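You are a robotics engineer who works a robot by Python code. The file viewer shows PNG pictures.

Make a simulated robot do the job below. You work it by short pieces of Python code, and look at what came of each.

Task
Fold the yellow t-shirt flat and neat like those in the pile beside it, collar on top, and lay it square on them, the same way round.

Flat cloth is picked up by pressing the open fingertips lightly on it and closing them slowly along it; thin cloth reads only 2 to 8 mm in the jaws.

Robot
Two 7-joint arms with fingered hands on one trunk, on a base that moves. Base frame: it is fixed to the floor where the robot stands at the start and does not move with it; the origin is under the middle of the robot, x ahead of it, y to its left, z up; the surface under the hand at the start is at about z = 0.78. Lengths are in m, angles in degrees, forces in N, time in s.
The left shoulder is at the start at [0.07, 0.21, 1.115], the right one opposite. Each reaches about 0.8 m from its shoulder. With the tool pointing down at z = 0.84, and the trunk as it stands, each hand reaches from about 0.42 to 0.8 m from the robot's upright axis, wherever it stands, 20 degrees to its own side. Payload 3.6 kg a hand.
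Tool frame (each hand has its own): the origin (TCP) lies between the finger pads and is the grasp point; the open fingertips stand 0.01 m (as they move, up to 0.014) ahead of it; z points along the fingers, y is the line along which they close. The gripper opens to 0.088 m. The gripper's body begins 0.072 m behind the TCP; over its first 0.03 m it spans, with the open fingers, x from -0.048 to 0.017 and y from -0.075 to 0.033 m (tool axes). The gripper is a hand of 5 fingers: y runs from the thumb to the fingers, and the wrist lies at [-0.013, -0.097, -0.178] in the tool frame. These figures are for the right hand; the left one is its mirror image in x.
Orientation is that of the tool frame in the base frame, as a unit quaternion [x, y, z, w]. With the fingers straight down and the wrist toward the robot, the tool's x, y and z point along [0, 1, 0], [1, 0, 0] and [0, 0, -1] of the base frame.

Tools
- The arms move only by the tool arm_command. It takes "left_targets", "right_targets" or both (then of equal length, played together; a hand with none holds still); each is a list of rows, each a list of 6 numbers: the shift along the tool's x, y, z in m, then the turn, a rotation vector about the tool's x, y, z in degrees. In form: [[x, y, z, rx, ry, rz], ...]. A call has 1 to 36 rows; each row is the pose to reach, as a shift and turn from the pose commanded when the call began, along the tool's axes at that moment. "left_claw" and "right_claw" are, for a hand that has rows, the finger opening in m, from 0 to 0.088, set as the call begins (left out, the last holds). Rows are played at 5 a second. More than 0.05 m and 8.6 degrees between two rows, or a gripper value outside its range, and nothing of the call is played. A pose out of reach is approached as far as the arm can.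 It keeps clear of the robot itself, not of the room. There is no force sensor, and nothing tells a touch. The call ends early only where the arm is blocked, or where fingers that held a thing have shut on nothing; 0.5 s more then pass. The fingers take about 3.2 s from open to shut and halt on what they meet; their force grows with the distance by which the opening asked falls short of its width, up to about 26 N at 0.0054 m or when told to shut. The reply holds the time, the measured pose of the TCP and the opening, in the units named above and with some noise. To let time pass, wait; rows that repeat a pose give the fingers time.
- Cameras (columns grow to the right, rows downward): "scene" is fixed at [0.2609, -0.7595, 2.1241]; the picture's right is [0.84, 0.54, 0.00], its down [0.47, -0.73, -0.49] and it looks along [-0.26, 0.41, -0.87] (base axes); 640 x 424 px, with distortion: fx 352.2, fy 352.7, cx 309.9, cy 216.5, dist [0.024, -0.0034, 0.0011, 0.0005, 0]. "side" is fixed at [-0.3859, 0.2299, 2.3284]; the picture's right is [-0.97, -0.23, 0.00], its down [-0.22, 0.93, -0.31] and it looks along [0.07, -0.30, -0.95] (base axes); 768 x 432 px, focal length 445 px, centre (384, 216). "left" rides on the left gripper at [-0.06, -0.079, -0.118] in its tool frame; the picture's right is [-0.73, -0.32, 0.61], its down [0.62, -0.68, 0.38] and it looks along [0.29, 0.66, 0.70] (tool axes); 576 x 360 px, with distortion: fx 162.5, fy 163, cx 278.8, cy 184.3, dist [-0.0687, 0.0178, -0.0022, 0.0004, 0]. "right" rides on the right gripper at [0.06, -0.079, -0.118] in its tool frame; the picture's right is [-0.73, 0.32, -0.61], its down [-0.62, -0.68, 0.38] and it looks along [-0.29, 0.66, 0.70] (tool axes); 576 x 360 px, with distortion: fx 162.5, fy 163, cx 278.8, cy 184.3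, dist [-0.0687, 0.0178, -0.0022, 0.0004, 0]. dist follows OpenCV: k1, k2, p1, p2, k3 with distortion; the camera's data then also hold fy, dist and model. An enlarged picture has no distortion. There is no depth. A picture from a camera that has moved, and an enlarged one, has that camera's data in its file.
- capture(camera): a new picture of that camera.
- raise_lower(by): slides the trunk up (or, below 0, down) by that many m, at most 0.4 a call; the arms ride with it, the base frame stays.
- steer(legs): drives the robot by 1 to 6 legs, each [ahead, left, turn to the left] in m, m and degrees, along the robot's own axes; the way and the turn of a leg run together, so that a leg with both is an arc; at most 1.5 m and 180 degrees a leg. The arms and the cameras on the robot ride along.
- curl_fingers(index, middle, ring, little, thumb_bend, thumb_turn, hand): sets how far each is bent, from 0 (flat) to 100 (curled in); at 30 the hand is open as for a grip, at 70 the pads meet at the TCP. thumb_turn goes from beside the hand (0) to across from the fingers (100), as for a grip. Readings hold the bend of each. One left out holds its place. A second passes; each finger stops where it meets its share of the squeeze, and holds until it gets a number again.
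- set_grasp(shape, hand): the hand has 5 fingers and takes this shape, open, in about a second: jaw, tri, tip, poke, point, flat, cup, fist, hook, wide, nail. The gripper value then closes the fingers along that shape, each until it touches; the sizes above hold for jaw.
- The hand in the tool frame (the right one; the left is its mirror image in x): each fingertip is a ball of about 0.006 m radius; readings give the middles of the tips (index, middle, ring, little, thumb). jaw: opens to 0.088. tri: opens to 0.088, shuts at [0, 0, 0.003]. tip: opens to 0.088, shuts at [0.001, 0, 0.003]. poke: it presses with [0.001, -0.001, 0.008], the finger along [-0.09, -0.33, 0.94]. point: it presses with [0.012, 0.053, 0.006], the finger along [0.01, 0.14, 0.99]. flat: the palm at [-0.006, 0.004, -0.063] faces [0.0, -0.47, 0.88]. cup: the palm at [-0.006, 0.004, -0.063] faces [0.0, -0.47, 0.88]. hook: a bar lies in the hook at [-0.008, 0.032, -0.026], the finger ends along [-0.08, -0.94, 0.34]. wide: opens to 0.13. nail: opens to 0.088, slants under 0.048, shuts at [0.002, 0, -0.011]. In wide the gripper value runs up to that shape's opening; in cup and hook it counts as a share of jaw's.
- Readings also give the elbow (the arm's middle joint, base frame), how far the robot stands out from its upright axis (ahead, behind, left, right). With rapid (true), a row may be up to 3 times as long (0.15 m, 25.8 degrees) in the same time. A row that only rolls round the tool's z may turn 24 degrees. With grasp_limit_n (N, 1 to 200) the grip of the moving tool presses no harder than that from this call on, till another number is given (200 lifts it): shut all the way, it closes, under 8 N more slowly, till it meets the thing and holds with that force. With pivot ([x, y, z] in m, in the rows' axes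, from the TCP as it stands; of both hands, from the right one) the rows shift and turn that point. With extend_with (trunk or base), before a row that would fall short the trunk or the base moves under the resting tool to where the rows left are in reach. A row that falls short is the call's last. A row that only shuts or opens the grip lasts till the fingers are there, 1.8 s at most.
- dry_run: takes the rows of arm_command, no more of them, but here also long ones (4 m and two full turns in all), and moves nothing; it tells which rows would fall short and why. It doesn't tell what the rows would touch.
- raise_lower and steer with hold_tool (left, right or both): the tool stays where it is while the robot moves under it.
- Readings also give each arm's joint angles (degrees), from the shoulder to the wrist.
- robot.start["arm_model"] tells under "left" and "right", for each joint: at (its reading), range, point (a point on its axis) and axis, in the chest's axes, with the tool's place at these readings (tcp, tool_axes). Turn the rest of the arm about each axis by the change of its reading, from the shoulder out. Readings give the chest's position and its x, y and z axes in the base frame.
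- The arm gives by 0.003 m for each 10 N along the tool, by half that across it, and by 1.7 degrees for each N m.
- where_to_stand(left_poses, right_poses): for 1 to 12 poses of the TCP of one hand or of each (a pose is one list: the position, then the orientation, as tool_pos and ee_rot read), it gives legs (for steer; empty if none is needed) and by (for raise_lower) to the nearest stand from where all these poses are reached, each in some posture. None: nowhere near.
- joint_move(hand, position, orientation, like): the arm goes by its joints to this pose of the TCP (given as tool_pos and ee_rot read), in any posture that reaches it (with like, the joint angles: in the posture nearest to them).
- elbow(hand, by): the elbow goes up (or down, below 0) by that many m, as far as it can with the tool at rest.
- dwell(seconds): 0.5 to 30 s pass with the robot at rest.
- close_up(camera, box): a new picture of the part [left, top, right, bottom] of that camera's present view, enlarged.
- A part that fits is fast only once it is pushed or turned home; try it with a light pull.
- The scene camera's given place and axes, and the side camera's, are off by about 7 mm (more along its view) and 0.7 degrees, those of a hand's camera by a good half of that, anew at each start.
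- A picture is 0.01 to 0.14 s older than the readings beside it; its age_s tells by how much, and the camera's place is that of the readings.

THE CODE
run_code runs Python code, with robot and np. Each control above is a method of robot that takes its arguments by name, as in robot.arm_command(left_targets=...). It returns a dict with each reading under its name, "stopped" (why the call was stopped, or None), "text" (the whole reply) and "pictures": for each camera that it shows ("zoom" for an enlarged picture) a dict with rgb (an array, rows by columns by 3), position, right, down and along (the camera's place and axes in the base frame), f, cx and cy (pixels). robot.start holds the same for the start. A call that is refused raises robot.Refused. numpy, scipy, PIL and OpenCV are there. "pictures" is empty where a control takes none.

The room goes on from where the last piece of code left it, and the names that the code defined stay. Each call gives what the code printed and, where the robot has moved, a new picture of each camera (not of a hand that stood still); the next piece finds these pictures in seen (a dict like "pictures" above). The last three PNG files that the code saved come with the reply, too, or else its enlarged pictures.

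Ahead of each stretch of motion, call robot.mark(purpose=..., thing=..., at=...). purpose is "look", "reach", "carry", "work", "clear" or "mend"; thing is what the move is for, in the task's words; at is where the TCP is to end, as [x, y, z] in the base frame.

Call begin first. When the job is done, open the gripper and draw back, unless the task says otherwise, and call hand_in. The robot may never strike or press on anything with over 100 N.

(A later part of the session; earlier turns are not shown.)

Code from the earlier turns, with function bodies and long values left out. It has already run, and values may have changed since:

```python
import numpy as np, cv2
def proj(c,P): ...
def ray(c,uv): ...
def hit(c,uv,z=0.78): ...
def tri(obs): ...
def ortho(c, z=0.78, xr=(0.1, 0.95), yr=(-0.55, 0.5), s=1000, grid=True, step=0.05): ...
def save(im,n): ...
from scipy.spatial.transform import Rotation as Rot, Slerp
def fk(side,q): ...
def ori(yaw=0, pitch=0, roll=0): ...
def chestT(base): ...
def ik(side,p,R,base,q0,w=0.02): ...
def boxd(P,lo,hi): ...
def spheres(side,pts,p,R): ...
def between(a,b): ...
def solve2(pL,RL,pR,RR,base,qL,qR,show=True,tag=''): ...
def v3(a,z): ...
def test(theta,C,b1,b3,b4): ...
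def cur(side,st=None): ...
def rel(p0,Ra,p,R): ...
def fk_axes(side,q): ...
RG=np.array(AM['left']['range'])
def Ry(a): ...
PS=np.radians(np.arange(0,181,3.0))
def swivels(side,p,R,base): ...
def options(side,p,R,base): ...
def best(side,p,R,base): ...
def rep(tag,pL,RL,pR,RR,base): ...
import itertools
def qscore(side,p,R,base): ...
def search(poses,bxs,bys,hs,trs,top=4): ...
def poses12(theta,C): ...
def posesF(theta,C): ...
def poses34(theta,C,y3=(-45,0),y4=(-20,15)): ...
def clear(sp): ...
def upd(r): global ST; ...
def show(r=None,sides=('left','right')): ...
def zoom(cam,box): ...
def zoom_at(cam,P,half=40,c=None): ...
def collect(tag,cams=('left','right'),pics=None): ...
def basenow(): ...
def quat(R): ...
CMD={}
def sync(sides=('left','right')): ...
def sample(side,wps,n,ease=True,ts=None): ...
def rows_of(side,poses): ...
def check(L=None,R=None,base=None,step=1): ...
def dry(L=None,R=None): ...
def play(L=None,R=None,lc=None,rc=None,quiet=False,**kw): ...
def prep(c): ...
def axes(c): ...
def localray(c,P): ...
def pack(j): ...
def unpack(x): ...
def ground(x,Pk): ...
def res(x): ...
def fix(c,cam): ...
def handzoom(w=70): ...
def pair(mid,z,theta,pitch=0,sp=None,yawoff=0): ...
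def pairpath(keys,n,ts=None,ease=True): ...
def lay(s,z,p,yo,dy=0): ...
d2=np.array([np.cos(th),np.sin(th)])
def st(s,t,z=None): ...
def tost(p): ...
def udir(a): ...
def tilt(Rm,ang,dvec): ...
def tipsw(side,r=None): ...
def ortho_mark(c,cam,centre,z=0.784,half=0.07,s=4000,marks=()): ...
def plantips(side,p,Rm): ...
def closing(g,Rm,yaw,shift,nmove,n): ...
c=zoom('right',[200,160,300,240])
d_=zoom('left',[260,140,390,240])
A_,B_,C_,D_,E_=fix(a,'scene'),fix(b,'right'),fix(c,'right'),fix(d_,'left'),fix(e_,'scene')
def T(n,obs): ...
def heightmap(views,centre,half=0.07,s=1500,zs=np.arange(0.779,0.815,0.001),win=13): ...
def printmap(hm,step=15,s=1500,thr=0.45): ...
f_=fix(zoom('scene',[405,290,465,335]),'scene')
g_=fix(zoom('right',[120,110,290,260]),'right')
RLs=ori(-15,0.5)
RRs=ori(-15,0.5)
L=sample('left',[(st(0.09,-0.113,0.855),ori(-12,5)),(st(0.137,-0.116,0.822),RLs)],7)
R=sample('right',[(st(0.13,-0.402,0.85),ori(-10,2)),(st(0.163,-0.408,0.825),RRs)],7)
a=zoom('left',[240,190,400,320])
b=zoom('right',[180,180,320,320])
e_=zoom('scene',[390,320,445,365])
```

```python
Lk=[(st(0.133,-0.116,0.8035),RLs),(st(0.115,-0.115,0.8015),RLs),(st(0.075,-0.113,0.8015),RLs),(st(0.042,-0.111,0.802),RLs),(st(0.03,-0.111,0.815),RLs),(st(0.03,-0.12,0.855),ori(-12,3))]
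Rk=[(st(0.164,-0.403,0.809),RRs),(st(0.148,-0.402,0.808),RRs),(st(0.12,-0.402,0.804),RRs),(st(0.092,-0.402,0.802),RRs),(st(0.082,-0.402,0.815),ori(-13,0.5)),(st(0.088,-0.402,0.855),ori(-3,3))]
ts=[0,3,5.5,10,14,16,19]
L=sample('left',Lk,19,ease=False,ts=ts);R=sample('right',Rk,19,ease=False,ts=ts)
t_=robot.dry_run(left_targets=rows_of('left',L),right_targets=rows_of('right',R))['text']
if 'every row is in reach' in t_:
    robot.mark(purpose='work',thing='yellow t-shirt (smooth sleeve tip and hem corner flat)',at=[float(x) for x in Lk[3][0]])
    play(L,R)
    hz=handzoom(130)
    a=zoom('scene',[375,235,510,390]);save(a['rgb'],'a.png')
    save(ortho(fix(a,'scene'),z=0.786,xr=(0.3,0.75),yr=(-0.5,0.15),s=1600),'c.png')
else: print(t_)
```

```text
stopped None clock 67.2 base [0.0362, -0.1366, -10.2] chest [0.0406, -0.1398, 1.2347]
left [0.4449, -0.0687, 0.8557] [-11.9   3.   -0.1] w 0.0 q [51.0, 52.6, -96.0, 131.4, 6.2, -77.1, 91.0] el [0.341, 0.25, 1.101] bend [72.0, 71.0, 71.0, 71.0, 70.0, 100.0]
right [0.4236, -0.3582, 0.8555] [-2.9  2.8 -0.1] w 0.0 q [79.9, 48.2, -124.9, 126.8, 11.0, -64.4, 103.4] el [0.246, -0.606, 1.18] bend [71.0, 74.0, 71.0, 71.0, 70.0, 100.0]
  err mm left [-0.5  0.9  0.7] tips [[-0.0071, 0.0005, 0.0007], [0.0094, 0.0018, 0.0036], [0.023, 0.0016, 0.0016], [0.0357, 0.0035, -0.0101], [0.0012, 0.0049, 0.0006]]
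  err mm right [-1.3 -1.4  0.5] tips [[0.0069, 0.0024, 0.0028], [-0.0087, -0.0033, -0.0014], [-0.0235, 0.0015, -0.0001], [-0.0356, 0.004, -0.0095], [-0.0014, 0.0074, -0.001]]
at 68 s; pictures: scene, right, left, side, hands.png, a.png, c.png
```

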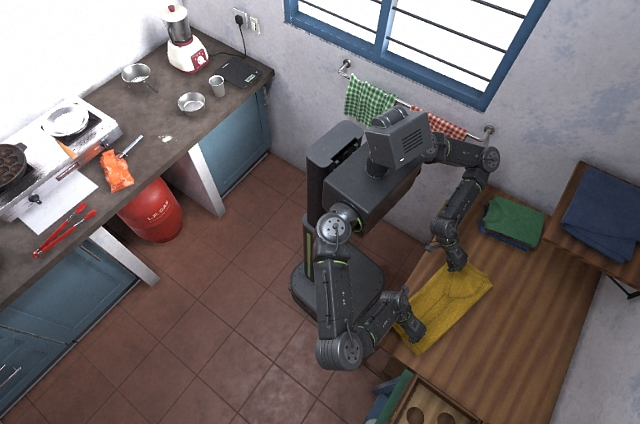

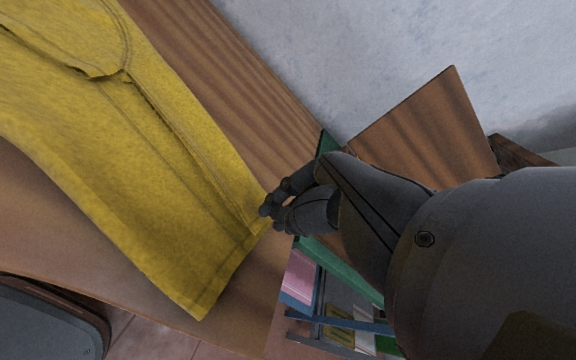

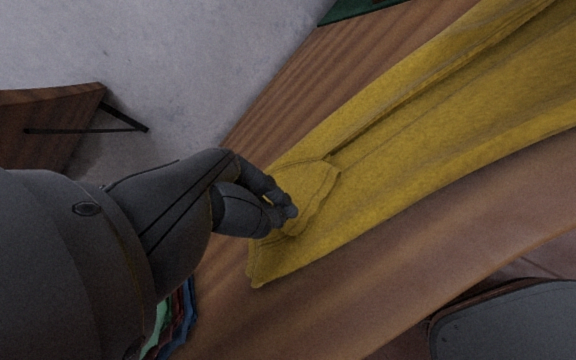

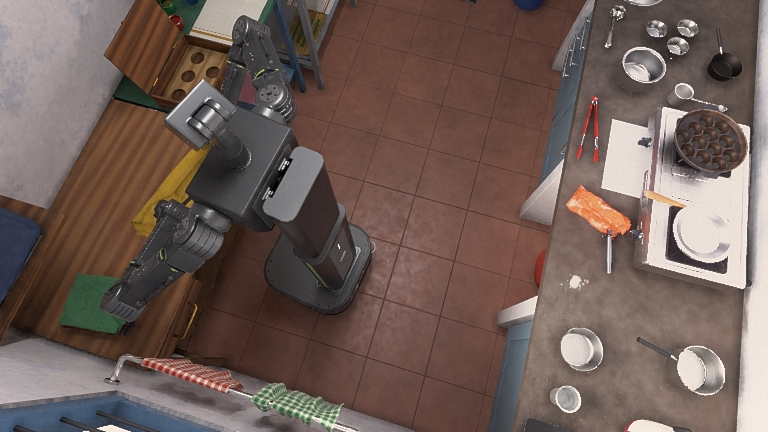

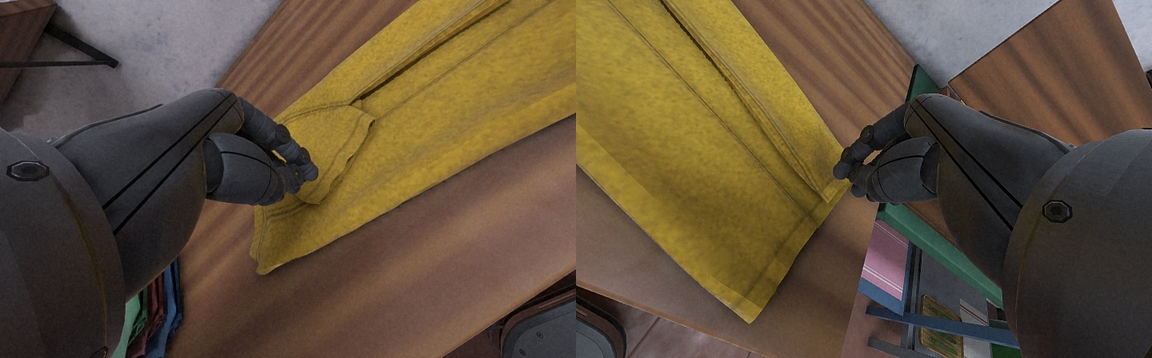

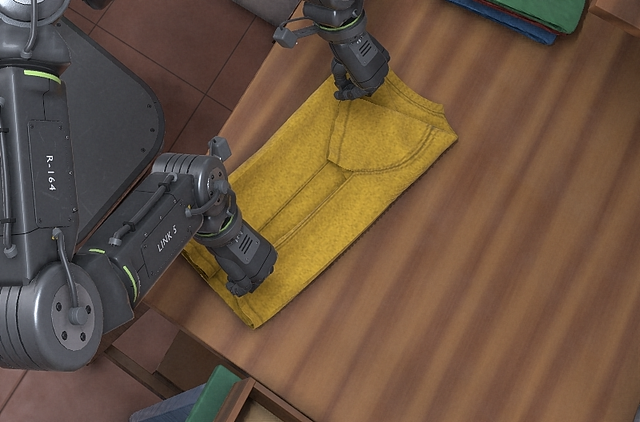

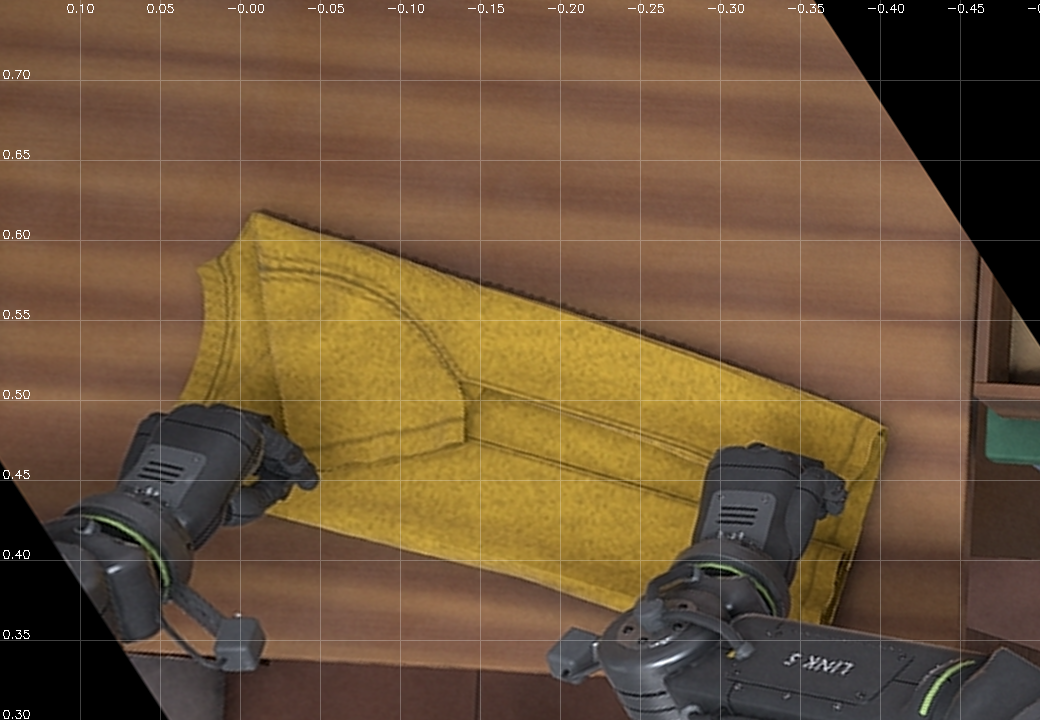

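```python
def qscore(side,p,R,base):
    s=swivels(side,p,R,base)
    if s is None: return -50
    Q,E,W,S=s; jm=np.minimum(Q-RG[:,0],RG[:,1]-Q).min(1)
    jm=np.minimum(jm,(0.6-np.linalg.norm(W-S))*700)
    cl=np.minimum((0.452-0.058*(E[:,0]-0.37))-E[:,1]-0.068,boxd(E,[-0.5,0.39,0.75],[0.34,0.5,1.07])-0.068)
    for t in (0,0.3,0.6,0.85):
        F=E+(W-E)*t; rr=0.068 if t==0 else 0.047
        cl=np.minimum(cl,np.minimum(np.minimum(boxd(F,[0.615,0.052,1.075],[1.0,0.6,1.15]),boxd(F,[0.69,-0.8,0.8],[0.78,-0.485,1.09])),boxd(F,[0.475,-0.8,0.7],[0.7,-0.472,0.87]))-rr)
    v=np.minimum(jm,cl*400); return v[(PS>=np.radians(60))&(PS<=np.radians(135))].max()
def baseok(b):
    # base: rounded box, front 0.25, back 0.27, half width 0.235
    Rb=Rot.from_euler('z',b[2],degrees=True).as_matrix()[:2,:2]
    for p in ([0.33,-0.45],[0.33,-0.41],[0.37,-0.41],[0.45,-0.49],[0.47,-0.3],[0.47,-0.1],[0.48,0.1],[0.36,0.41],[0.2,0.44],[0,0.45],[-0.2,0.46]):
        q=np.abs(Rb.T@(np.array(p)-b[:2])-[-0.01,0])-[0.16,0.135]
        if np.linalg.norm(np.maximum(q,0))-0.1<0.025: return False
    return True
def search(poses,bxs,bys,hs,trs,top=4):
    res=[]
    for b in itertools.product(bxs,bys,hs,trs):
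        if not baseok(b): continue
        m=99
        for pL,RL,pR,RR in poses:
            if pL is not None: m=min(m,qscore('left',pL,RL,b))
            if pR is not None: m=min(m,qscore('right',pR,RR,b))
            if m<-5: break
        res.append((m,b))
    res.sort(key=lambda a:-a[0])
    for m,b in res[:top]: print('  %.1f'%m,np.round(b,2))
    return res[0][1]
def P3(yl,yr):
    return [(st(0.025,-0.40,0.792),ori(yl),st(0.13,-0.40,0.792),ori(yr)),
            (st(0.028,-0.04,0.81),ori(yl,-5),st(0.135,-0.04,0.81),ori(yr,-5)),
            (st(0.027,-0.22,0.94),ori(yl),st(0.133,-0.22,0.94),ori(yr))]
def P4(yl,yr): return [(st(0.03,-0.2,0.795),ori(yl,15),st(0.137,-0.2,0.795),ori(yr,15)),(st(0.03,-0.05,1.03),ori(yl,5),st(0.137,-0.05,1.03),ori(yr,5))]
G=(np.arange(-0.1,0.19,0.04),np.arange(-0.65,-0.1,0.05),np.arange(0,71,10),(0.0,0.12,0.22))
for yl,yr in ((48,98),(28,78),(10,65)):
    print('3',yl,yr);b=search(P3(yl,yr),*G,top=3)
    for tag,p in zip(('3s','3e','3m'),P3(yl,yr)): rep(tag,*p,b)
for yl,yr in ((68,118),(50,100)):
    print('4',yl,yr);b=search(P4(yl,yr),*G,top=3)
    for tag,p in zip(('4s','4up'),P4(yl,yr)): rep(tag,*p,b)
```

```text
3 48 98
  -5.0 [-0.02 -0.35 30.    0.12]
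  -5.1 [ 0.02 -0.25 10.    0.22]
  -5.3 [-0.06 -0.2   0.    0.12]
3s       L    NONE | R ps99 of 36-132 [ 40  65 -76  98  98 -33 -56] jm46 lid 0.034 (worst 0.034) 
3e       L ps111 of 0-141 [  78   12 -119   67   52  -55   99] jm26 tab 0.084 (worst 0.084) | R    NONE 
3m       L ps135 of 114-159 [ 109   -9 -131   99   70  -66  134] jm14 tab 0.215 (worst 0.215) | R ps102 of 42-135 [  86   44 -106   90  108  -38  -35] jm41 lid 0.169 (worst 0.124) | gap 0.020
3 28 78
  3.2 [-0.02 -0.45 50.    0.  ]
  1.7 [-0.02 -0.4  40.    0.  ]
  0.1 [-0.02 -0.35 30.    0.  ]
3s       L ps99 of 93-111 [  83  -19 -112   95   43  -78  105] jm3 tab 0.067 (worst 0.067) | R ps63 of 42-102 [-24  51  15 128  58 -64  -8] jm16 lid 0.032 (worst 0.032) | gap 0.024
3e       L ps84 of 0-144 [ 77  -8 -89  34  67 -51  26] jm15 tab 0.084 (worst 0.084) | R ps99 of 0-144 [ 81  19 -99  38 101 -45 -13] jm36 tab 0.084 (worst 0.084) | gap 0.018
3m       L ps117 of 84-168 [ 109   -1 -110   90   71  -59   80] jm22 tab 0.215 (worst 0.215) | R ps99 of 57-120 [ 106   63 -110  107   84  -47   19] jm34 lid 0.142 (worst 0.057) | gap 0.025
3 10 65
  9.0 [-0.02 -0.4  40.    0.  ]
  7.6 [-0.02 -0.35 40.    0.12]
  6.6 [-0.02 -0.35 30.    0.  ]
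3s       L ps102 of 84-126 [  85  -14 -114  102   41  -72  102] jm9 tab 0.067 (worst 0.067) | R ps60 of 39-108 [-16  51   5 129  50 -66   2] jm15 lid 0.036 (worst 0.036) | gap 0.037
3e       L ps102 of 0-147 [  85   13 -106   64   77  -44   30] jm36 tab 0.084 (worst 0.084) | R ps99 of 0-144 [  82   14 -101   45   88  -44    9] jm37 tab 0.084 (worst 0.084) | gap 0.033
3m       L ps123 of 78-171 [ 115    8 -116  103   71  -49   77] jm31 tab 0.215 (worst 0.215) | R ps102 of 60-129 [ 107   55 -111  109   76  -48   36] jm33 lid 0.166 (worst 0.067) | gap 0.038
4 68 118
  -2.3 [-0.02 -0.4  50.    0.12]
  -2.4 [ 0.02 -0.3  30.    0.22]
  -2.7 [ 0.02 -0.3  20.    0.12]
4s       L    NONE | R ps87 of 24-147 [ 41  49 -65  61 130 -50 -94] jm31 tab 0.069 (worst 0.069) 
4up      L ps120 of 99-147 [ 100  -15 -116   55   71  -72   96] jm8 shelf 0.135 (worst 0.135) | R ps105 of 48-123 [  93   33 -107   47  142  -60  -69] jm21 shelf 0.050 (worst 0.050) | gap 0.032
4 50 100
  11.7 [-0.02 -0.45 50.    0.12]
  8.7 [-0.02 -0.45 50.    0.  ]
  7.6 [-0.02 -0.4  40.    0.12]
4s       L ps42 of 0-126 [ 38 -10 -76  61 -17 -68  83] jm13 tab 0.069 (worst 0.069) | R ps81 of 0-144 [ 39  47 -61  69 115 -31 -69] jm49 tab 0.069 (worst 0.060) | gap 0.045
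4up      L ps108 of 6-156 [  95   -3 -107   59   63  -61   75] jm20 shelf 0.132 (worst 0.132) | R ps102 of 18-129 [  91   29 -103   47  128  -48  -45] jm33 shelf 0.053 (worst 0.053) | gap 0.029
at 68 s; pictures: none, as the robot has not moved
```

```python
b=basenow()
def P3b(nearside,yl,yr,pl=0,pr=0):
    sl,sr=(0.03,0.128) if nearside=='left' else (0.128,0.03)
    return [(st(sl,-0.40,0.792),ori(yl),st(sr,-0.40,0.792),ori(yr)),(st(sl,-0.33,0.88),ori(yl,pl/4),st(sr,-0.33,0.88),ori(yr,pr/4)),
            (st(sl,-0.22,0.95),ori(yl,pl/2),st(sr,-0.22,0.95),ori(yr,pr/2)),(st(sl,-0.12,0.89),ori(yl,pl*.8),st(sr,-0.12,0.89),ori(yr,pr*.8)),(st(sl+0.003,-0.04,0.815),ori(yl,pl),st(sr+0.006,-0.04,0.815),ori(yr,pr))]
for cfg in (('left',-107,73,15,-10),('left',-85,55,15,-10),('right',-107,73,15,-10),('right',-85,55,15,-10)):
    print(cfg)
    for i,p in enumerate(P3b(*cfg)): rep(str(i),*p,b)
Pc=np.array([0.583,0.282]);e5=udir(5);m5=udir(95)
def P5(yl,yr,pit,sp=0.055):
    return [(v3(Pc+0.095*e5+sp*m5,0.855),ori(yl,pit),v3(Pc+0.095*e5-sp*m5,0.855),ori(yr,pit)),(v3(Pc-0.12*e5+sp*m5,1.06),ori(yl,pit),v3(Pc-0.12*e5-sp*m5,1.06),ori(yr,pit)),
            (v3(Pc+sp*m5,0.97),ori(yl,pit),v3(Pc-sp*m5,0.97),ori(yr,pit))]
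G=(np.arange(-0.02,0.21,0.04),np.arange(-0.2,0.13,0.04),np.arange(-10,51,10),(0.0,0.12,0.22))
for cfg in ((0,45,15),(0,45,30)):
    print(cfg);bb=search(P5(*cfg),*G,top=3)
    for i,p in enumerate(P5(*cfg)): rep(str(i),*p,bb)
```

```text
('left', -107, 73, 15, -10)
0        L ps66 of 0-138 [ 50   9 -90  84  67 -46 -26] jm32 tab 0.067 (worst 0.067) | R ps99 of 33-129 [ 62  46 -99  87 107 -35 -61] jm46 lid 0.034 (worst 0.034) | gap 0.029
1        L ps84 of 30-144 [ 67  25 -98 105  79 -40 -21] jm39 shelf 0.125 (worst 0.105) | R ps99 of 42-135 [  78   41 -105   98   97  -38  -35] jm42 lid 0.140 (worst 0.140) | gap 0.029
2        L ps78 of 48-129 [ 59  47 -77 117  93 -53 -38] jm27 rail 0.111 (worst 0.107) | R ps102 of 48-141 [  89   23 -107   94   98  -42  -17] jm39 tab 0.224 (worst 0.189) | gap 0.028
3        L ps96 of 51-123 [ 63  60 -93 107 120 -44 -76] jm37 shelf 0.068 (worst 0.051) | R ps81 of 30-144 [ 71   3 -91  70  81 -53 -18] jm26 shelf 0.162 (worst 0.162) | gap 0.028
4        L ps105 of 57-123 [  55   60  -94   87  138  -51 -106] jm26 rail 0.061 (worst 0.047) | R    NONE 
('left', -85, 55, 15, -10)
0        L ps63 of 0-138 [ 47  11 -90  91  40 -47  11] jm34 tab 0.067 (worst 0.067) | R ps93 of 18-135 [ 54  50 -90  95  80 -30 -26] jm49 lid 0.040 (worst 0.040) | gap 0.023
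1        L ps72 of 18-141 [ 56  28 -88 113  47 -49  14] jm31 shelf 0.151 (worst 0.105) | R ps90 of 36-135 [ 68  44 -94 105  71 -41  -2] jm39 lid 0.140 (worst 0.140) | gap 0.024
2        L ps60 of 36-132 [ 35  44 -53 127  64 -62 -11] jm17 rail 0.098 (worst 0.087) | R ps102 of 48-147 [  90   24 -108  100   78  -41   17] jm39 tab 0.224 (worst 0.190) | gap 0.026
3        L ps99 of 33-123 [ 63  66 -97 118  98 -24 -43] jm26 rail 0.064 (worst 0.030) | R ps81 of 24-150 [ 70   5 -92  77  67 -53  10] jm28 tab 0.164 (worst 0.164) | gap 0.028
4        L ps60 of 36-135 [ -1  45 -15  98  92 -62 -74] jm19 rail 0.064 (worst 0.022) | R ps72 of 48-96 [ 61 -22 -90  31  72 -46 -11] jm1 tab 0.088 (worst 0.088) | gap 0.031
('right', -107, 73, 15, -10)
0        L ps72 of 0-126 [ 57  -2 -89  55  91 -46 -52] jm21 lid 0.063 (worst 0.063) | R ps81 of 33-132 [ 31  55 -68 109  75 -44 -43] jm35 tab 0.067 (worst 0.067) | gap 0.028
1        L ps90 of 30-144 [ 72  17 -99  80 105 -41 -47] jm40 shelf 0.111 (worst 0.103) | R ps75 of 42-132 [ 47  48 -75 120  67 -55 -18] jm24 tab 0.155 (worst 0.155) | gap 0.028
2        L ps99 of 48-123 [  84   36 -104   93  124  -43  -61] jm38 shelf 0.066 (worst 0.066) | R ps90 of 54-150 [ 80  28 -98 116  72 -51   8] jm28 tab 0.224 (worst 0.200) | gap 0.028
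3        L ps99 of 51-120 [ 73  46 -99  83 135 -51 -87] jm29 shelf -0.008 (worst -0.008) | R ps87 of 39-153 [  74    7 -101   93   69  -50    9] jm30 tab 0.164 (worst 0.164) | gap 0.028
4        L ps93 of 60-120 [  56   43  -83   59  134  -66 -106] jm15 shelf 0.051 (worst 0.037) | R ps66 of 9-123 [ 56 -12 -90  60  61 -54  -9] jm11 tab 0.088 (worst 0.088) | gap 0.025
('right', -85, 55, 15, -10)
0        L ps72 of 0-138 [ 55   3 -91  67  64 -38  -9] jm26 tab 0.067 (worst 0.067) | R ps63 of 18-129 [  6  48 -41 114  54 -51 -26] jm30 tab 0.067 (worst 0.067) | gap 0.021
1        L ps87 of 12-144 [ 70  21 -98  91  71 -36  -1] jm44 shelf 0.116 (worst 0.103) | R ps66 of 36-129 [ 34  47 -64 125  49 -61   3] jm19 tab 0.155 (worst 0.155) | gap 0.021
2        L ps84 of 33-138 [ 69  42 -86 105  85 -42 -18] jm39 shelf 0.093 (worst 0.089) | R ps90 of 54-153 [  80   28 -100  120   57  -55   36] jm24 tab 0.224 (worst 0.201) | gap 0.020
3        L ps93 of 30-132 [ 64  53 -90  97 113 -33 -56] jm47 shelf 0.027 (worst 0.027) | R ps90 of 39-156 [  76    6 -104   97   56  -53   38] jm28 tab 0.164 (worst 0.164) | gap 0.018
4        L ps90 of 30-141 [ 46  52 -74  76 128 -44 -87] jm36 shelf 0.069 (worst 0.057) | R ps63 of 6-123 [ 54 -11 -89  65  47 -57  16] jm12 tab 0.088 (worst 0.088) | gap 0.014
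(0, 45, 15)
  13.8 [ 0.1  -0.16 30.    0.  ]
  13.8 [ 0.14 -0.16 40.    0.  ]
  13.5 [ 0.14 -0.16 30.    0.  ]
0        L ps66 of 0-129 [ 69  22 -64  44  79 -38 -19] jm42 wall 0.030 (worst 0.030) | R ps84 of 0-147 [ 77   4 -89  55  37 -45  57] jm27 shelf 0.022 (worst 0.012) | gap 0.039
1        L ps102 of 48-111 [ 135   65 -128  108   98  -36   12] jm19 wall 0.056 (worst -0.039) | R ps132 of 102-180 [ 128   -1 -111   96   71  -60   95] jm21 shelf 0.110 (worst 0.110) | gap 0.039
2        L ps108 of 21-132 [ 107   46 -116   84   96  -26   10] jm31 rail 0.030 (worst -0.025) | R ps117 of 48-162 [ 107    5 -113   83   55  -53   84] jm28 shelf 0.017 (worst 0.017) | gap 0.039
(0, 45, 30)
  15.5 [ 0.1  -0.16 30.    0.  ]
  13.0 [ 0.1 -0.2 30.   0. ]
  12.1 [ 0.14 -0.2  30.    0.  ]
0        L ps54 of 0-141 [ 57  25 -48  54  76 -27 -28] jm48 rail 0.032 (worst 0.016) | R ps84 of 0-147 [ 72   9 -91  65   8 -43  80] jm32 shelf 0.068 (worst 0.044) | gap 0.053
1        L ps99 of 27-105 [ 134   73 -131  116   81  -21   22] jm16 rail 0.048 (worst -0.035) | R ps141 of 108-180 [ 133   -4 -118  106   51  -62  117] jm19 shelf 0.121 (worst 0.121) | gap 0.053
2        L ps9 of 0-129 [ 40  13   1  92  42 -71 -24] jm10 rail 0.022 (worst -0.033) | R ps123 of 0-162 [ 109    5 -120   92   30  -56  108] jm25 shelf 0.027 (worst 0.027) | gap 0.053
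at 68 s; pictures: none, as the robot has not moved
```

```python
b0=(b[0],b[1],b[2],0.0);b6=(b[0],b[1],b[2],0.05)
def P3c(yl,yr,pl,pr):
    return [(st(0.028,-0.39,0.792),ori(yl),st(0.126,-0.39,0.792),ori(yr)),(st(0.028,-0.31,0.87),ori(yl,pl/4),st(0.127,-0.31,0.87),ori(yr,pr/4)),
            (st(0.028,-0.21,0.91),ori(yl,pl/2),st(0.128,-0.21,0.91),ori(yr,pr/2)),(st(0.03,-0.07,0.812),ori(yl,pl),st(0.13,-0.07,0.812),ori(yr,pr)),(st(0.03,0.0,0.812),ori(yl),st(0.13,0.0,0.812),ori(yr))]
for bb in (b0,b6):
    print(bb)
    for i,p in enumerate(P3c(-107,73,15,-10)): rep(str(i),*p,bb)
yL,yR=-107,73
L=sample('left',[(st(0.02,-0.24,0.875),ori(-55,0)),(st(0.028,-0.385,0.84),ori(yL,0))],16)
R=sample('right',[(st(0.125,-0.405,0.86),ori(45,0)),(st(0.126,-0.395,0.84),ori(yR,0))],16,ts=[0,0.45,1])
check(L,R);dry(L,R)
def gaps(L,R,base=None):
    base=base or basenow();out=[]
    for l,r_ in zip(L,R):
        bl=best('left',*l,base);br=best('right',*r_,base); out.append(between(bl['sp'],br['sp']) if bl and br else np.nan)
    print('gap',np.round(np.array(out)*1000))
gaps(L,R)
```

```text
(0.037599999999999995, -0.1398, np.float64(-10.037851083556486), 0.0)
0        L ps87 of 36-153 [  74   13 -100  101   77  -44   -8] jm36 tab 0.067 (worst 0.059) | R ps99 of 51-132 [  79   53 -103  103  105  -41  -46] jm40 lid 0.040 (worst 0.040) | gap 0.029
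1        L ps81 of 48-150 [ 74  31 -86 116  86 -52 -16] jm28 shelf 0.121 (worst 0.102) | R ps102 of 57-138 [  95   41 -108  105  105  -43  -27] jm38 tab 0.145 (worst 0.126) | gap 0.030
2        L ps78 of 54-129 [ 68  50 -73 122 101 -59 -33] jm22 rail 0.094 (worst 0.092) | R ps108 of 60-144 [ 102   22 -109   96  109  -44  -17] jm37 tab 0.184 (worst 0.130) | gap 0.030
3        L ps114 of 60-123 [  97   64 -129  107  149  -43  -99] jm15 rail 0.043 (worst 0.018) | R ps81 of 33-147 [ 75  -7 -90  59  85 -59 -18] jm16 tab 0.085 (worst 0.085) | gap 0.030
4        L ps114 of 72-120 [ 107   67 -134  107  131  -49  -86] jm13 rail 0.041 (worst 0.006) | R ps81 of 33-126 [ 74 -18 -91  44  94 -48 -28] jm5 tab 0.087 (worst 0.087) | gap 0.031
(0.037599999999999995, -0.1398, np.float64(-10.037851083556486), 0.05)
0        L ps81 of 24-147 [ 65  13 -98  96  73 -43 -14] jm36 tab 0.067 (worst 0.067) | R ps99 of 45-132 [  72   50 -101   98  104  -38  -50] jm43 lid 0.040 (worst 0.040) | gap 0.029
1        L ps81 of 42-147 [ 69  31 -90 113  82 -48 -19] jm31 shelf 0.125 (worst 0.102) | R ps99 of 51-138 [  85   40 -105  103   99  -42  -28] jm39 tab 0.145 (worst 0.136) | gap 0.030
2        L ps78 of 51-129 [ 62  50 -74 120  96 -55 -37] jm24 rail 0.093 (worst 0.093) | R ps105 of 54-144 [  95   22 -109   94  102  -42  -16] jm38 tab 0.184 (worst 0.148) | gap 0.030
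3        L ps114 of 57-123 [  84   62 -121  101  148  -42 -103] jm16 rail 0.058 (worst 0.029) | R ps78 of 9-144 [ 69  -9 -90  53  82 -55 -23] jm14 tab 0.085 (worst 0.085) | gap 0.030
4        L ps114 of 69-126 [  91   66 -125  102  128  -46  -89] jm22 rail 0.057 (worst 0.015) | R ps75 of 51-99 [ 68 -22 -89  33  92 -46 -37] jm1 tab 0.087 (worst 0.087) | gap 0.031
left 0-126/j10/r71 0-126/j12/r75 0-126/j12/r80 0-129/j12/r87 12-129/j13/r96 18-132/j14/r106 21-132/j16/s119 21-135/j19/s115 21-138/j22/s112 21-138/j25/s108 21-141/j29/s106 21-141/j34/s104 21-144/j38/s103 21-144/j41/s104 18-144/j38/s107 18-144/j36/s110
right 0-126/j19/l84 0-126/j20/l81 0-129/j22/l78 6-129/j24/l75 15-129/j27/l73 21-129/j30/l73 27-129/j34/l73 30-129/j36/l73 30-132/j38/l71 33-132/j40/l69 36-132/j41/l68 36-132/j43/l66 39-132/j45/l64 39-132/j46/l63 39-132/j45/l63 42-132/j44/l63
DRY: every row is in reach
gap [142. 147. 155. 163. 173. 162. 142. 122. 103.  85.  68.  54.  43.  35.
  30.  28.]
at 68 s; pictures: scene, side
```

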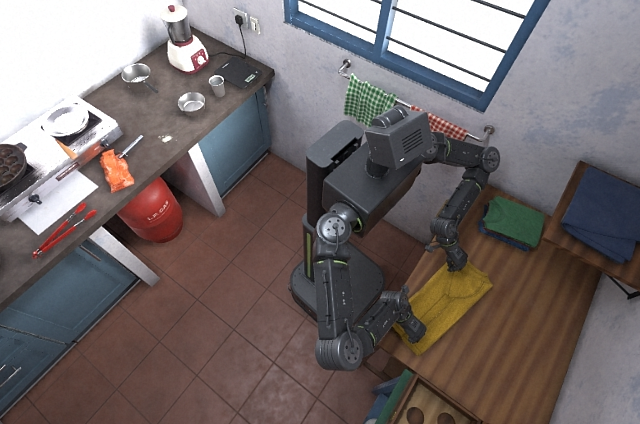

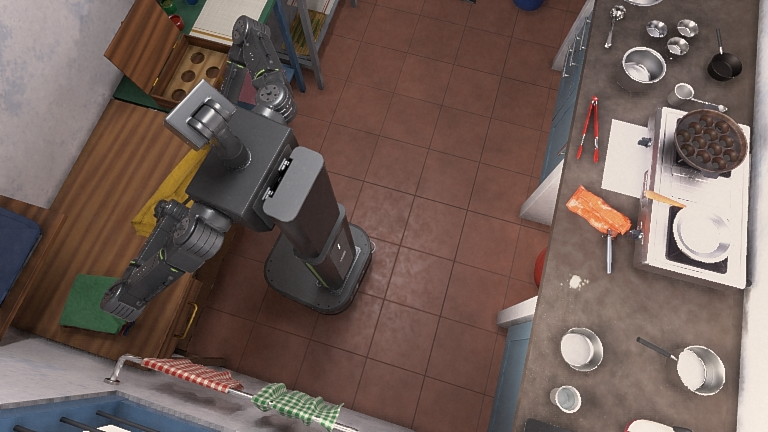

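```python
robot.mark(purpose='reach',thing='yellow t-shirt (both hem corners)',at=[float(x) for x in st(0.028,-0.39,0.792)])
play(L,R,lc=0.044,rc=0.044)
r=upd(robot.raise_lower(by=-0.12,hold_tool='both'));show()
print(CMD['left'][0],CMD['right'][0])
sync()
hz=handzoom(100)
gL=st(0.028,-0.392,0.7925);gR=st(0.126,-0.394,0.7925)
save(np.hstack([ortho_mark(hz[0],'left',gL,z=0.788,marks=plantips('left',gL,ori(yL))),ortho_mark(hz[1],'right',gR,z=0.788,marks=plantips('right',gR,ori(yR)))]),'c.png')
```

```text
stopped None clock 74.0 base [0.0362, -0.1366, -10.2] chest [0.0411, -0.1412, 1.2348]
left [0.3713, -0.3244, 0.8399] [-106.7   -0.3    0.2] w 0.0435 q [77.1, 8.7, -115.9, 94.8, 77.5, -27.5, -6.9] el [0.439, 0.024, 1.154] bend [50.0, 50.0, 50.0, 50.0, 50.0, 100.0]
right [0.4635, -0.3611, 0.8403] [73.3  0.1  0. ] w 0.044 q [50.7, 49.8, -75.9, 96.1, 91.7, -48.8, -50.6] el [0.204, -0.602, 1.101] bend [50.0, 50.0, 50.0, 50.0, 50.0, 100.0]
  err mm left [-0.5 -0.2 -0.1] tips [[-0.0052, 0.0277, 0.0028], [0.0092, 0.0277, 0.0045], [0.0232, 0.0278, 0.0006], [0.0356, 0.0304, -0.0109], [0.0009, -0.0287, 0.0032]]
  err mm right [ 0.1 -0.7  0.3] tips [[0.0046, 0.0278, 0.0036], [-0.0086, 0.0283, 0.0027], [-0.023, 0.0279, -0.0002], [-0.0364, 0.0294, -0.01], [0.0013, -0.0291, 0.0026]]
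stopped None clock 76.2 base [0.0362, -0.1366, -10.2] chest [0.0409, -0.1411, 1.1169]
left [0.3712, -0.3247, 0.8408] [-107.1   -0.     0.1] w 0.0435 q [90.1, 12.6, -107.9, 106.5, 86.9, -35.9, -3.8] el [0.451, 0.042, 1.108] bend [50.0, 50.0, 50.0, 50.0, 50.0, 100.0]
right [0.4632, -0.3621, 0.8418] [73.2  0.1 -0.1] w 0.044 q [62.4, 55.6, -72.7, 108.0, 96.2, -58.7, -39.7] el [0.204, -0.623, 1.034] bend [50.0, 50.0, 50.0, 50.0, 50.0, 100.0]
[ 0.3718 -0.3242  0.84  ] [ 0.4634 -0.3604  0.84  ]
at 76 s; pictures: scene, right, left, side, hands.png, c.png
```

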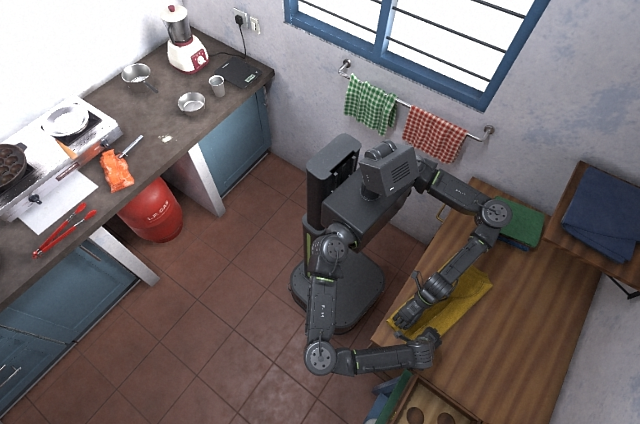

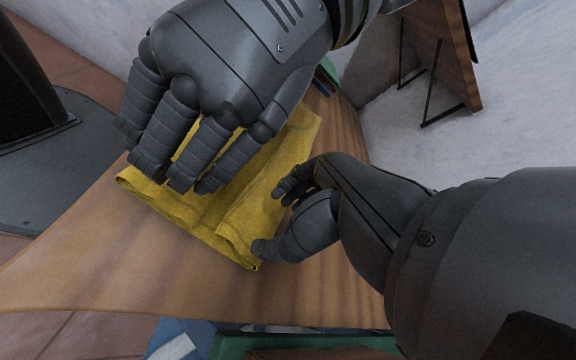

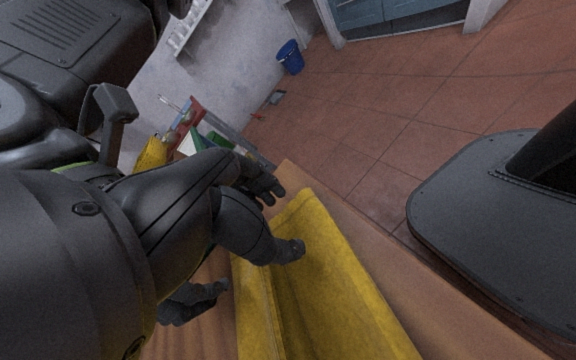

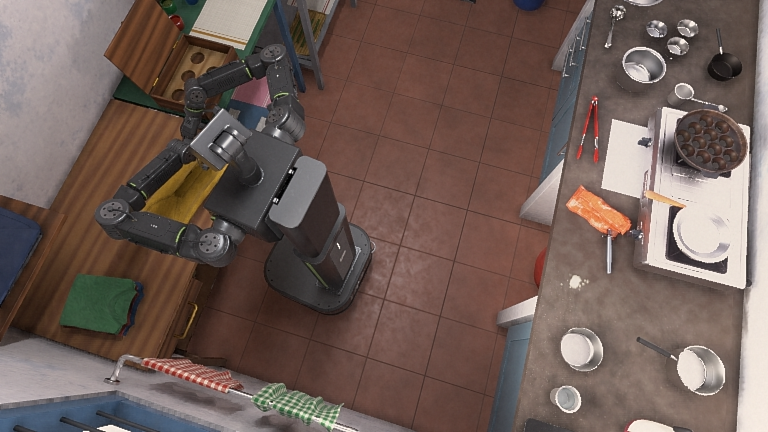

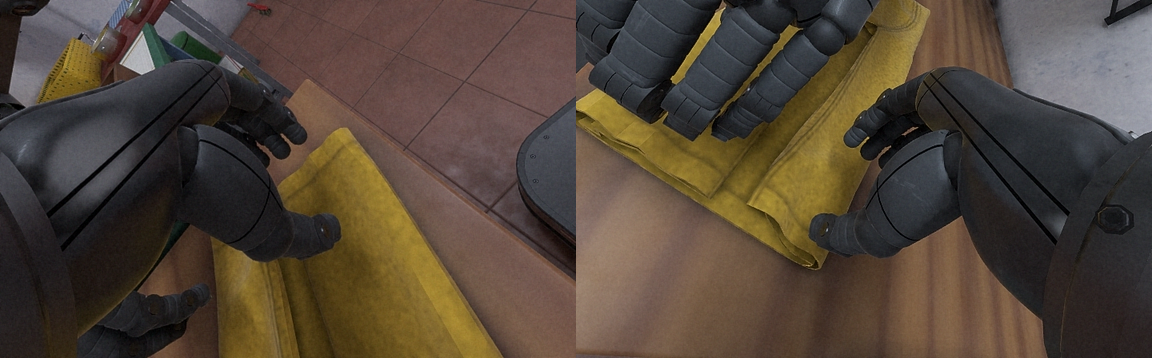

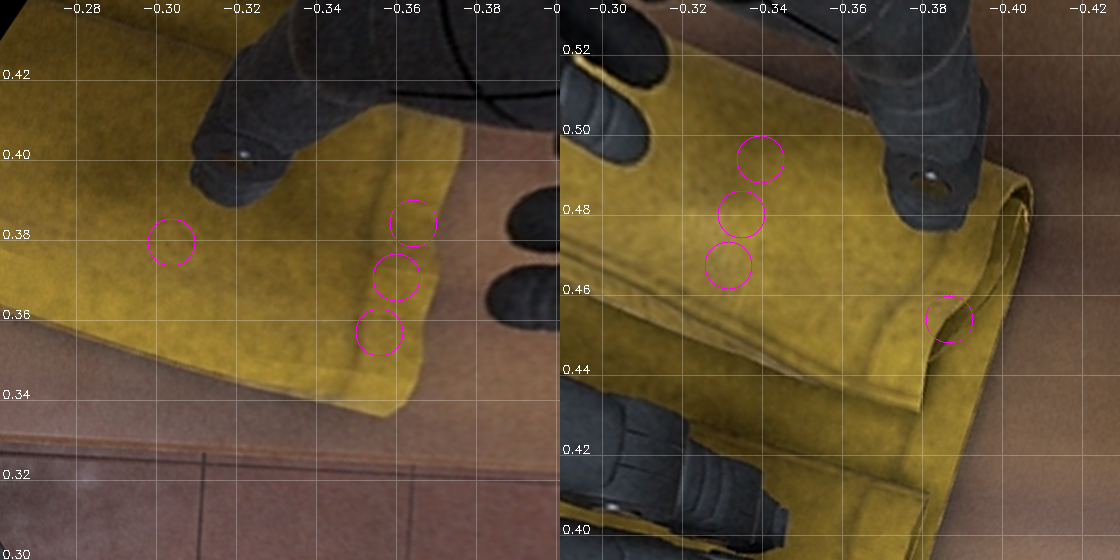

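```python
gL=st(0.029,-0.386,0.7922);gR=st(0.127,-0.385,0.7922)
RL=ori(yL,0.5);RR=ori(yR,0.5)
L=sample('left',[(gL+[0,0,0.016],RL),(gL,RL)],7,ts=[0,0.5,1]);R=sample('right',[(gR+[0,0,0.016],RR),(gR,RR)],7,ts=[0,0.5,1])
play(L,R)
```

```text
stopped None clock 78.2 base [0.0362, -0.1366, -10.2] chest [0.0401, -0.1407, 1.1173]
left [0.372, -0.3254, 0.7934] [-107.1    0.7   -0. ] w 0.044 q [84.0, 11.7, -110.7, 102.4, 82.7, -32.5, -5.9] el [0.448, 0.038, 1.075] bend [50.0, 50.0, 50.0, 50.0, 52.0, 100.0]
right [0.467, -0.3504, 0.7925] [72.9  0.1  0. ] w 0.044 q [57.6, 52.1, -74.7, 103.9, 92.1, -54.1, -41.5] el [0.21, -0.612, 1.011] bend [51.0, 50.0, 50.0, 50.0, 50.0, 100.0]
  err mm left [-0.5  0.   1.2] tips [[-0.0046, 0.0273, 0.0032], [0.009, 0.0276, 0.003], [0.0232, 0.0278, 0.0006], [0.0356, 0.0304, -0.0109], [0.0007, -0.0286, 0.004]]
  err mm right [-0.1  0.6  0.3] tips [[0.0058, 0.0268, 0.0031], [-0.0104, 0.0279, 0.0021], [-0.023, 0.0279, -0.0002], [-0.0364, 0.0294, -0.01], [0.0013, -0.0291, 0.0026]]
at 78 s; pictures: scene, right, left, side
```

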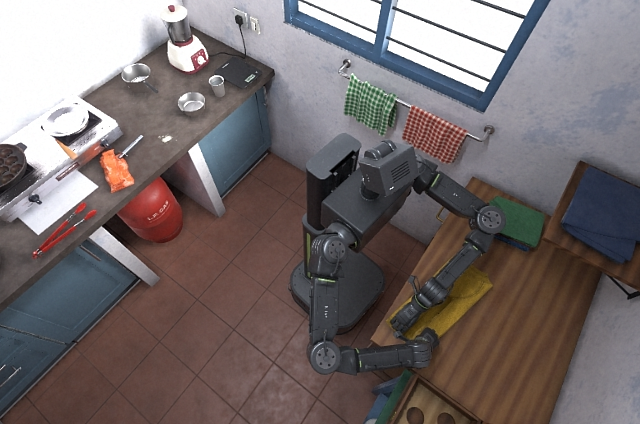

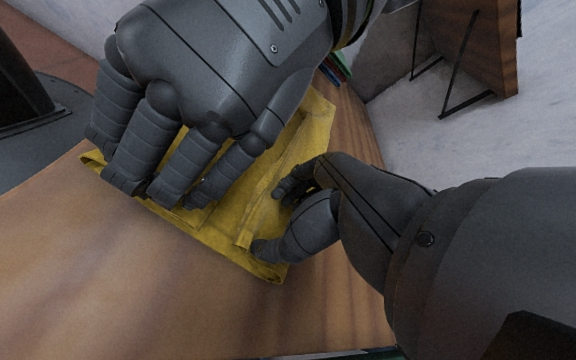

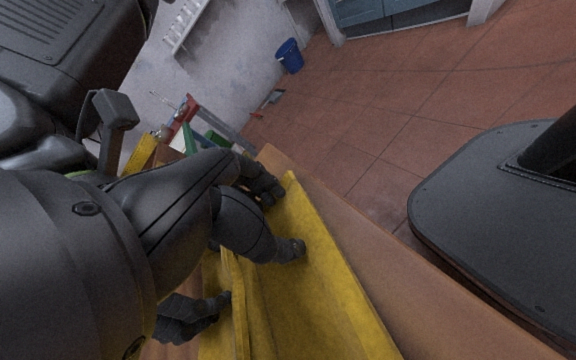

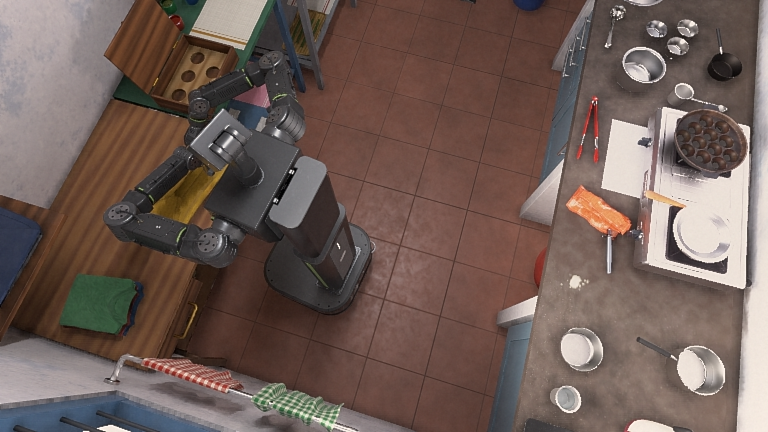

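```python
gL=gL+[0,0,-0.0006];gR=gR+[0,0,-0.0008]
def closing2(g,Rm,vec,nmove,n): return [(g+v3(vec,0)*min(1,(i+1)/nmove),Rm) for i in range(n)]
play(closing2(gL,RL,d2*0.016,7,9),closing2(gR,RR,d2*0.024,7,9),lc=0.0,rc=0.0)
hz=handzoom(90)
a=zoom('scene',[375,285,465,365]);save(a['rgb'],'a.png')
```

```text
stopped None clock 80.6 base [0.0362, -0.1366, -10.2] chest [0.0395, -0.1401, 1.1172]
left [0.3761, -0.3097, 0.794] [-107.1    0.7    0.1] w 0.0 q [84.2, 14.6, -110.9, 104.4, 83.0, -32.4, -7.3] el [0.449, 0.053, 1.076] bend [67.0, 70.0, 71.0, 72.0, 70.0, 100.0]
right [0.4734, -0.3265, 0.7926] [72.9  0.1 -0.1] w 0.0027 q [58.2, 48.4, -75.2, 103.3, 89.3, -54.2, -37.7] el [0.225, -0.6, 1.005] bend [71.0, 71.0, 71.0, 72.0, 63.0, 100.0]
  err mm left [-0.7  0.3  2.4] tips [[-0.0039, 0.0059, 0.0047], [0.0087, 0.0044, 0.0042], [0.0242, -0.0006, 0.0006], [0.0347, -0.0009, -0.0102], [0.0013, -0.0109, 0.004]]
  err mm right [-0.2  1.4  1.2] tips [[0.0076, 0.0016, 0.003], [-0.0082, 0.0019, 0.0029], [-0.024, -0.0005, 0.0011], [-0.0361, 0.0003, -0.0097], [0.0011, -0.0161, 0.0028]]
at 81 s; pictures: scene, right, left, side, hands.png, a.png
```

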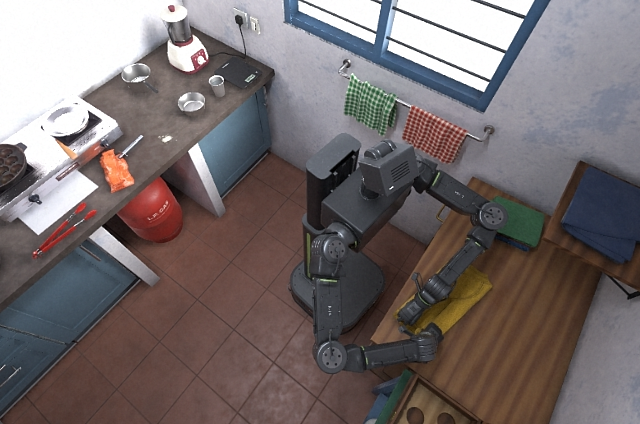

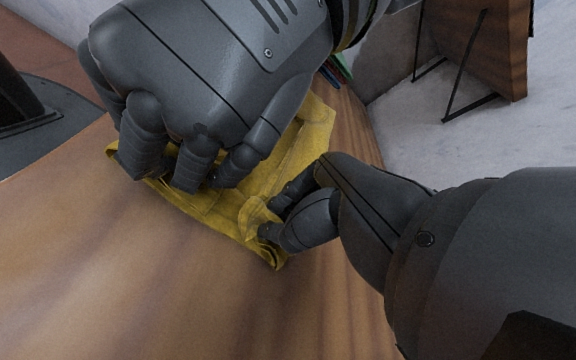

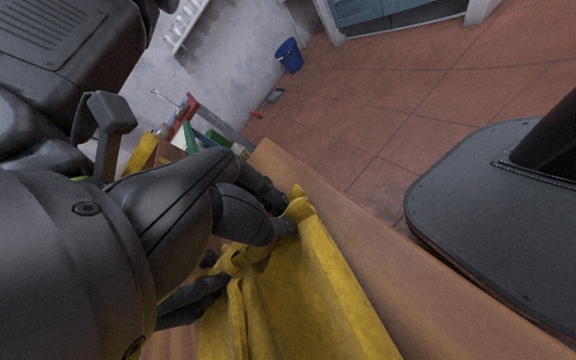

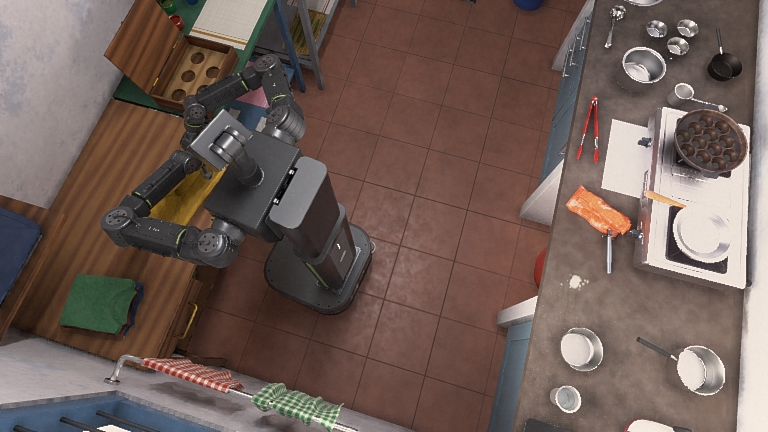

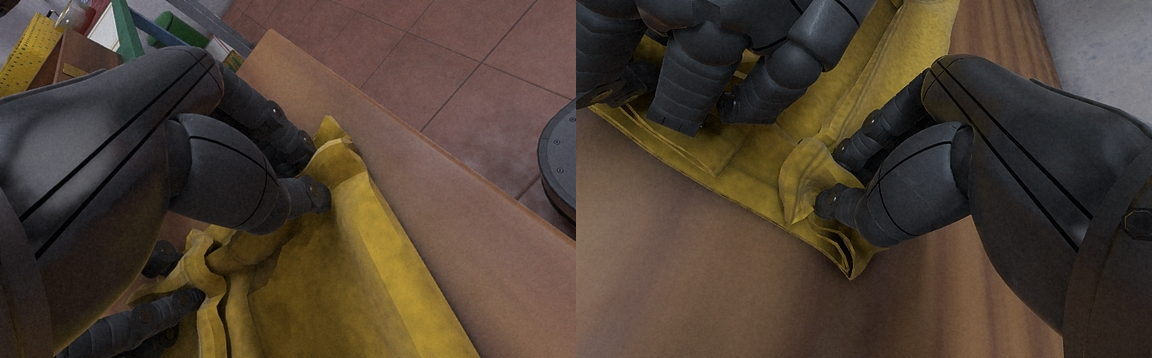

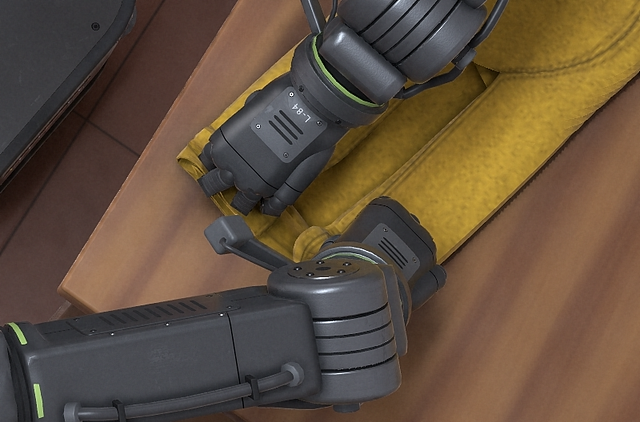

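```python
pL0,RL0=CMD['left'];pR0,RR0=CMD['right'];d3=udir(73.3);n3=udir(-16.7)
def foldpose(dt,z,ang):
    Tm=Rot.from_rotvec(np.radians(ang)*v3(n3,0)).as_matrix()   # ang<0 tips the fingers back toward the hem side
    return (v3(pL0[:2]+d3*dt,z),Tm@RL0),(v3(pR0[:2]+d3*dt,z),Tm@RR0)
def foldpath(keys,n,ts=None,ease=True):
    W=[foldpose(*k) for k in keys]
    if ts is None:
        m=np.array([CMD['left'][0]]+[w[0][0] for w in W]); ts=np.concatenate([[0],np.cumsum(np.linalg.norm(np.diff(m,axis=0),axis=1)+1e-4)])
    return sample('left',[w[0] for w in W],n,ease,ts),sample('right',[w[1] for w in W],n,ease,ts)
print(foldpose(0,0.8,-10)[0][1][:,2])
L,R=foldpath([(0.012,0.825,0),(0.07,0.885,-3),(0.155,0.913,-7),(0.225,0.888,-11),(0.272,0.842,-14)],24)
check(L,R);dry(L,R);gaps(L[::3],R[::3])
```

```text
[-0.0524 -0.1745 -0.9833]
left 39-153/j40/t75 39-153/j39/t84 42-153/j37/t95 45-153/j36/s97 45-153/j34/s97 48-153/j32/s99 48-153/j30/s101 51-150/j29/s105 51-150/j27/s109 51-147/j26/s115 51-144/j25/s122 54-129/j24/s129 54-129/j23/r114 54-129/j23/r97 54-126/j23/r81 54-126/j24/r66 54-123/j25/r54 54-123/j26/r45 57-123/j27/r38 57-123/j28/r33 57-123/j29/r30 57-123/j31/r28 57-123/j32/r26 57-123/j32/r25
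right 48-135/j41/l63 48-135/j40/l73 51-135/j40/l84 51-135/j39/l95 51-135/j39/l109 54-135/j39/l119 54-138/j39/l129 57-138/j38/l136 57-138/j37/l142 57-141/j38/l145 60-141/j37/l149 60-141/j37/l144 60-144/j36/l139 63-144/j36/l136 63-144/j36/l132 63-147/j35/l131 60-147/j32/l132 60-147/j29/l134 60-150/j27/l138 57-150/j25/l141 57-150/j23/t138 54-150/j21/t129 51-150/j19/t121 51-150/j18/t114
DRY: every row is in reach
gap [30. 30. 30. 30. 30. 30. 30. 30.]
at 81 s; pictures: scene, side
```

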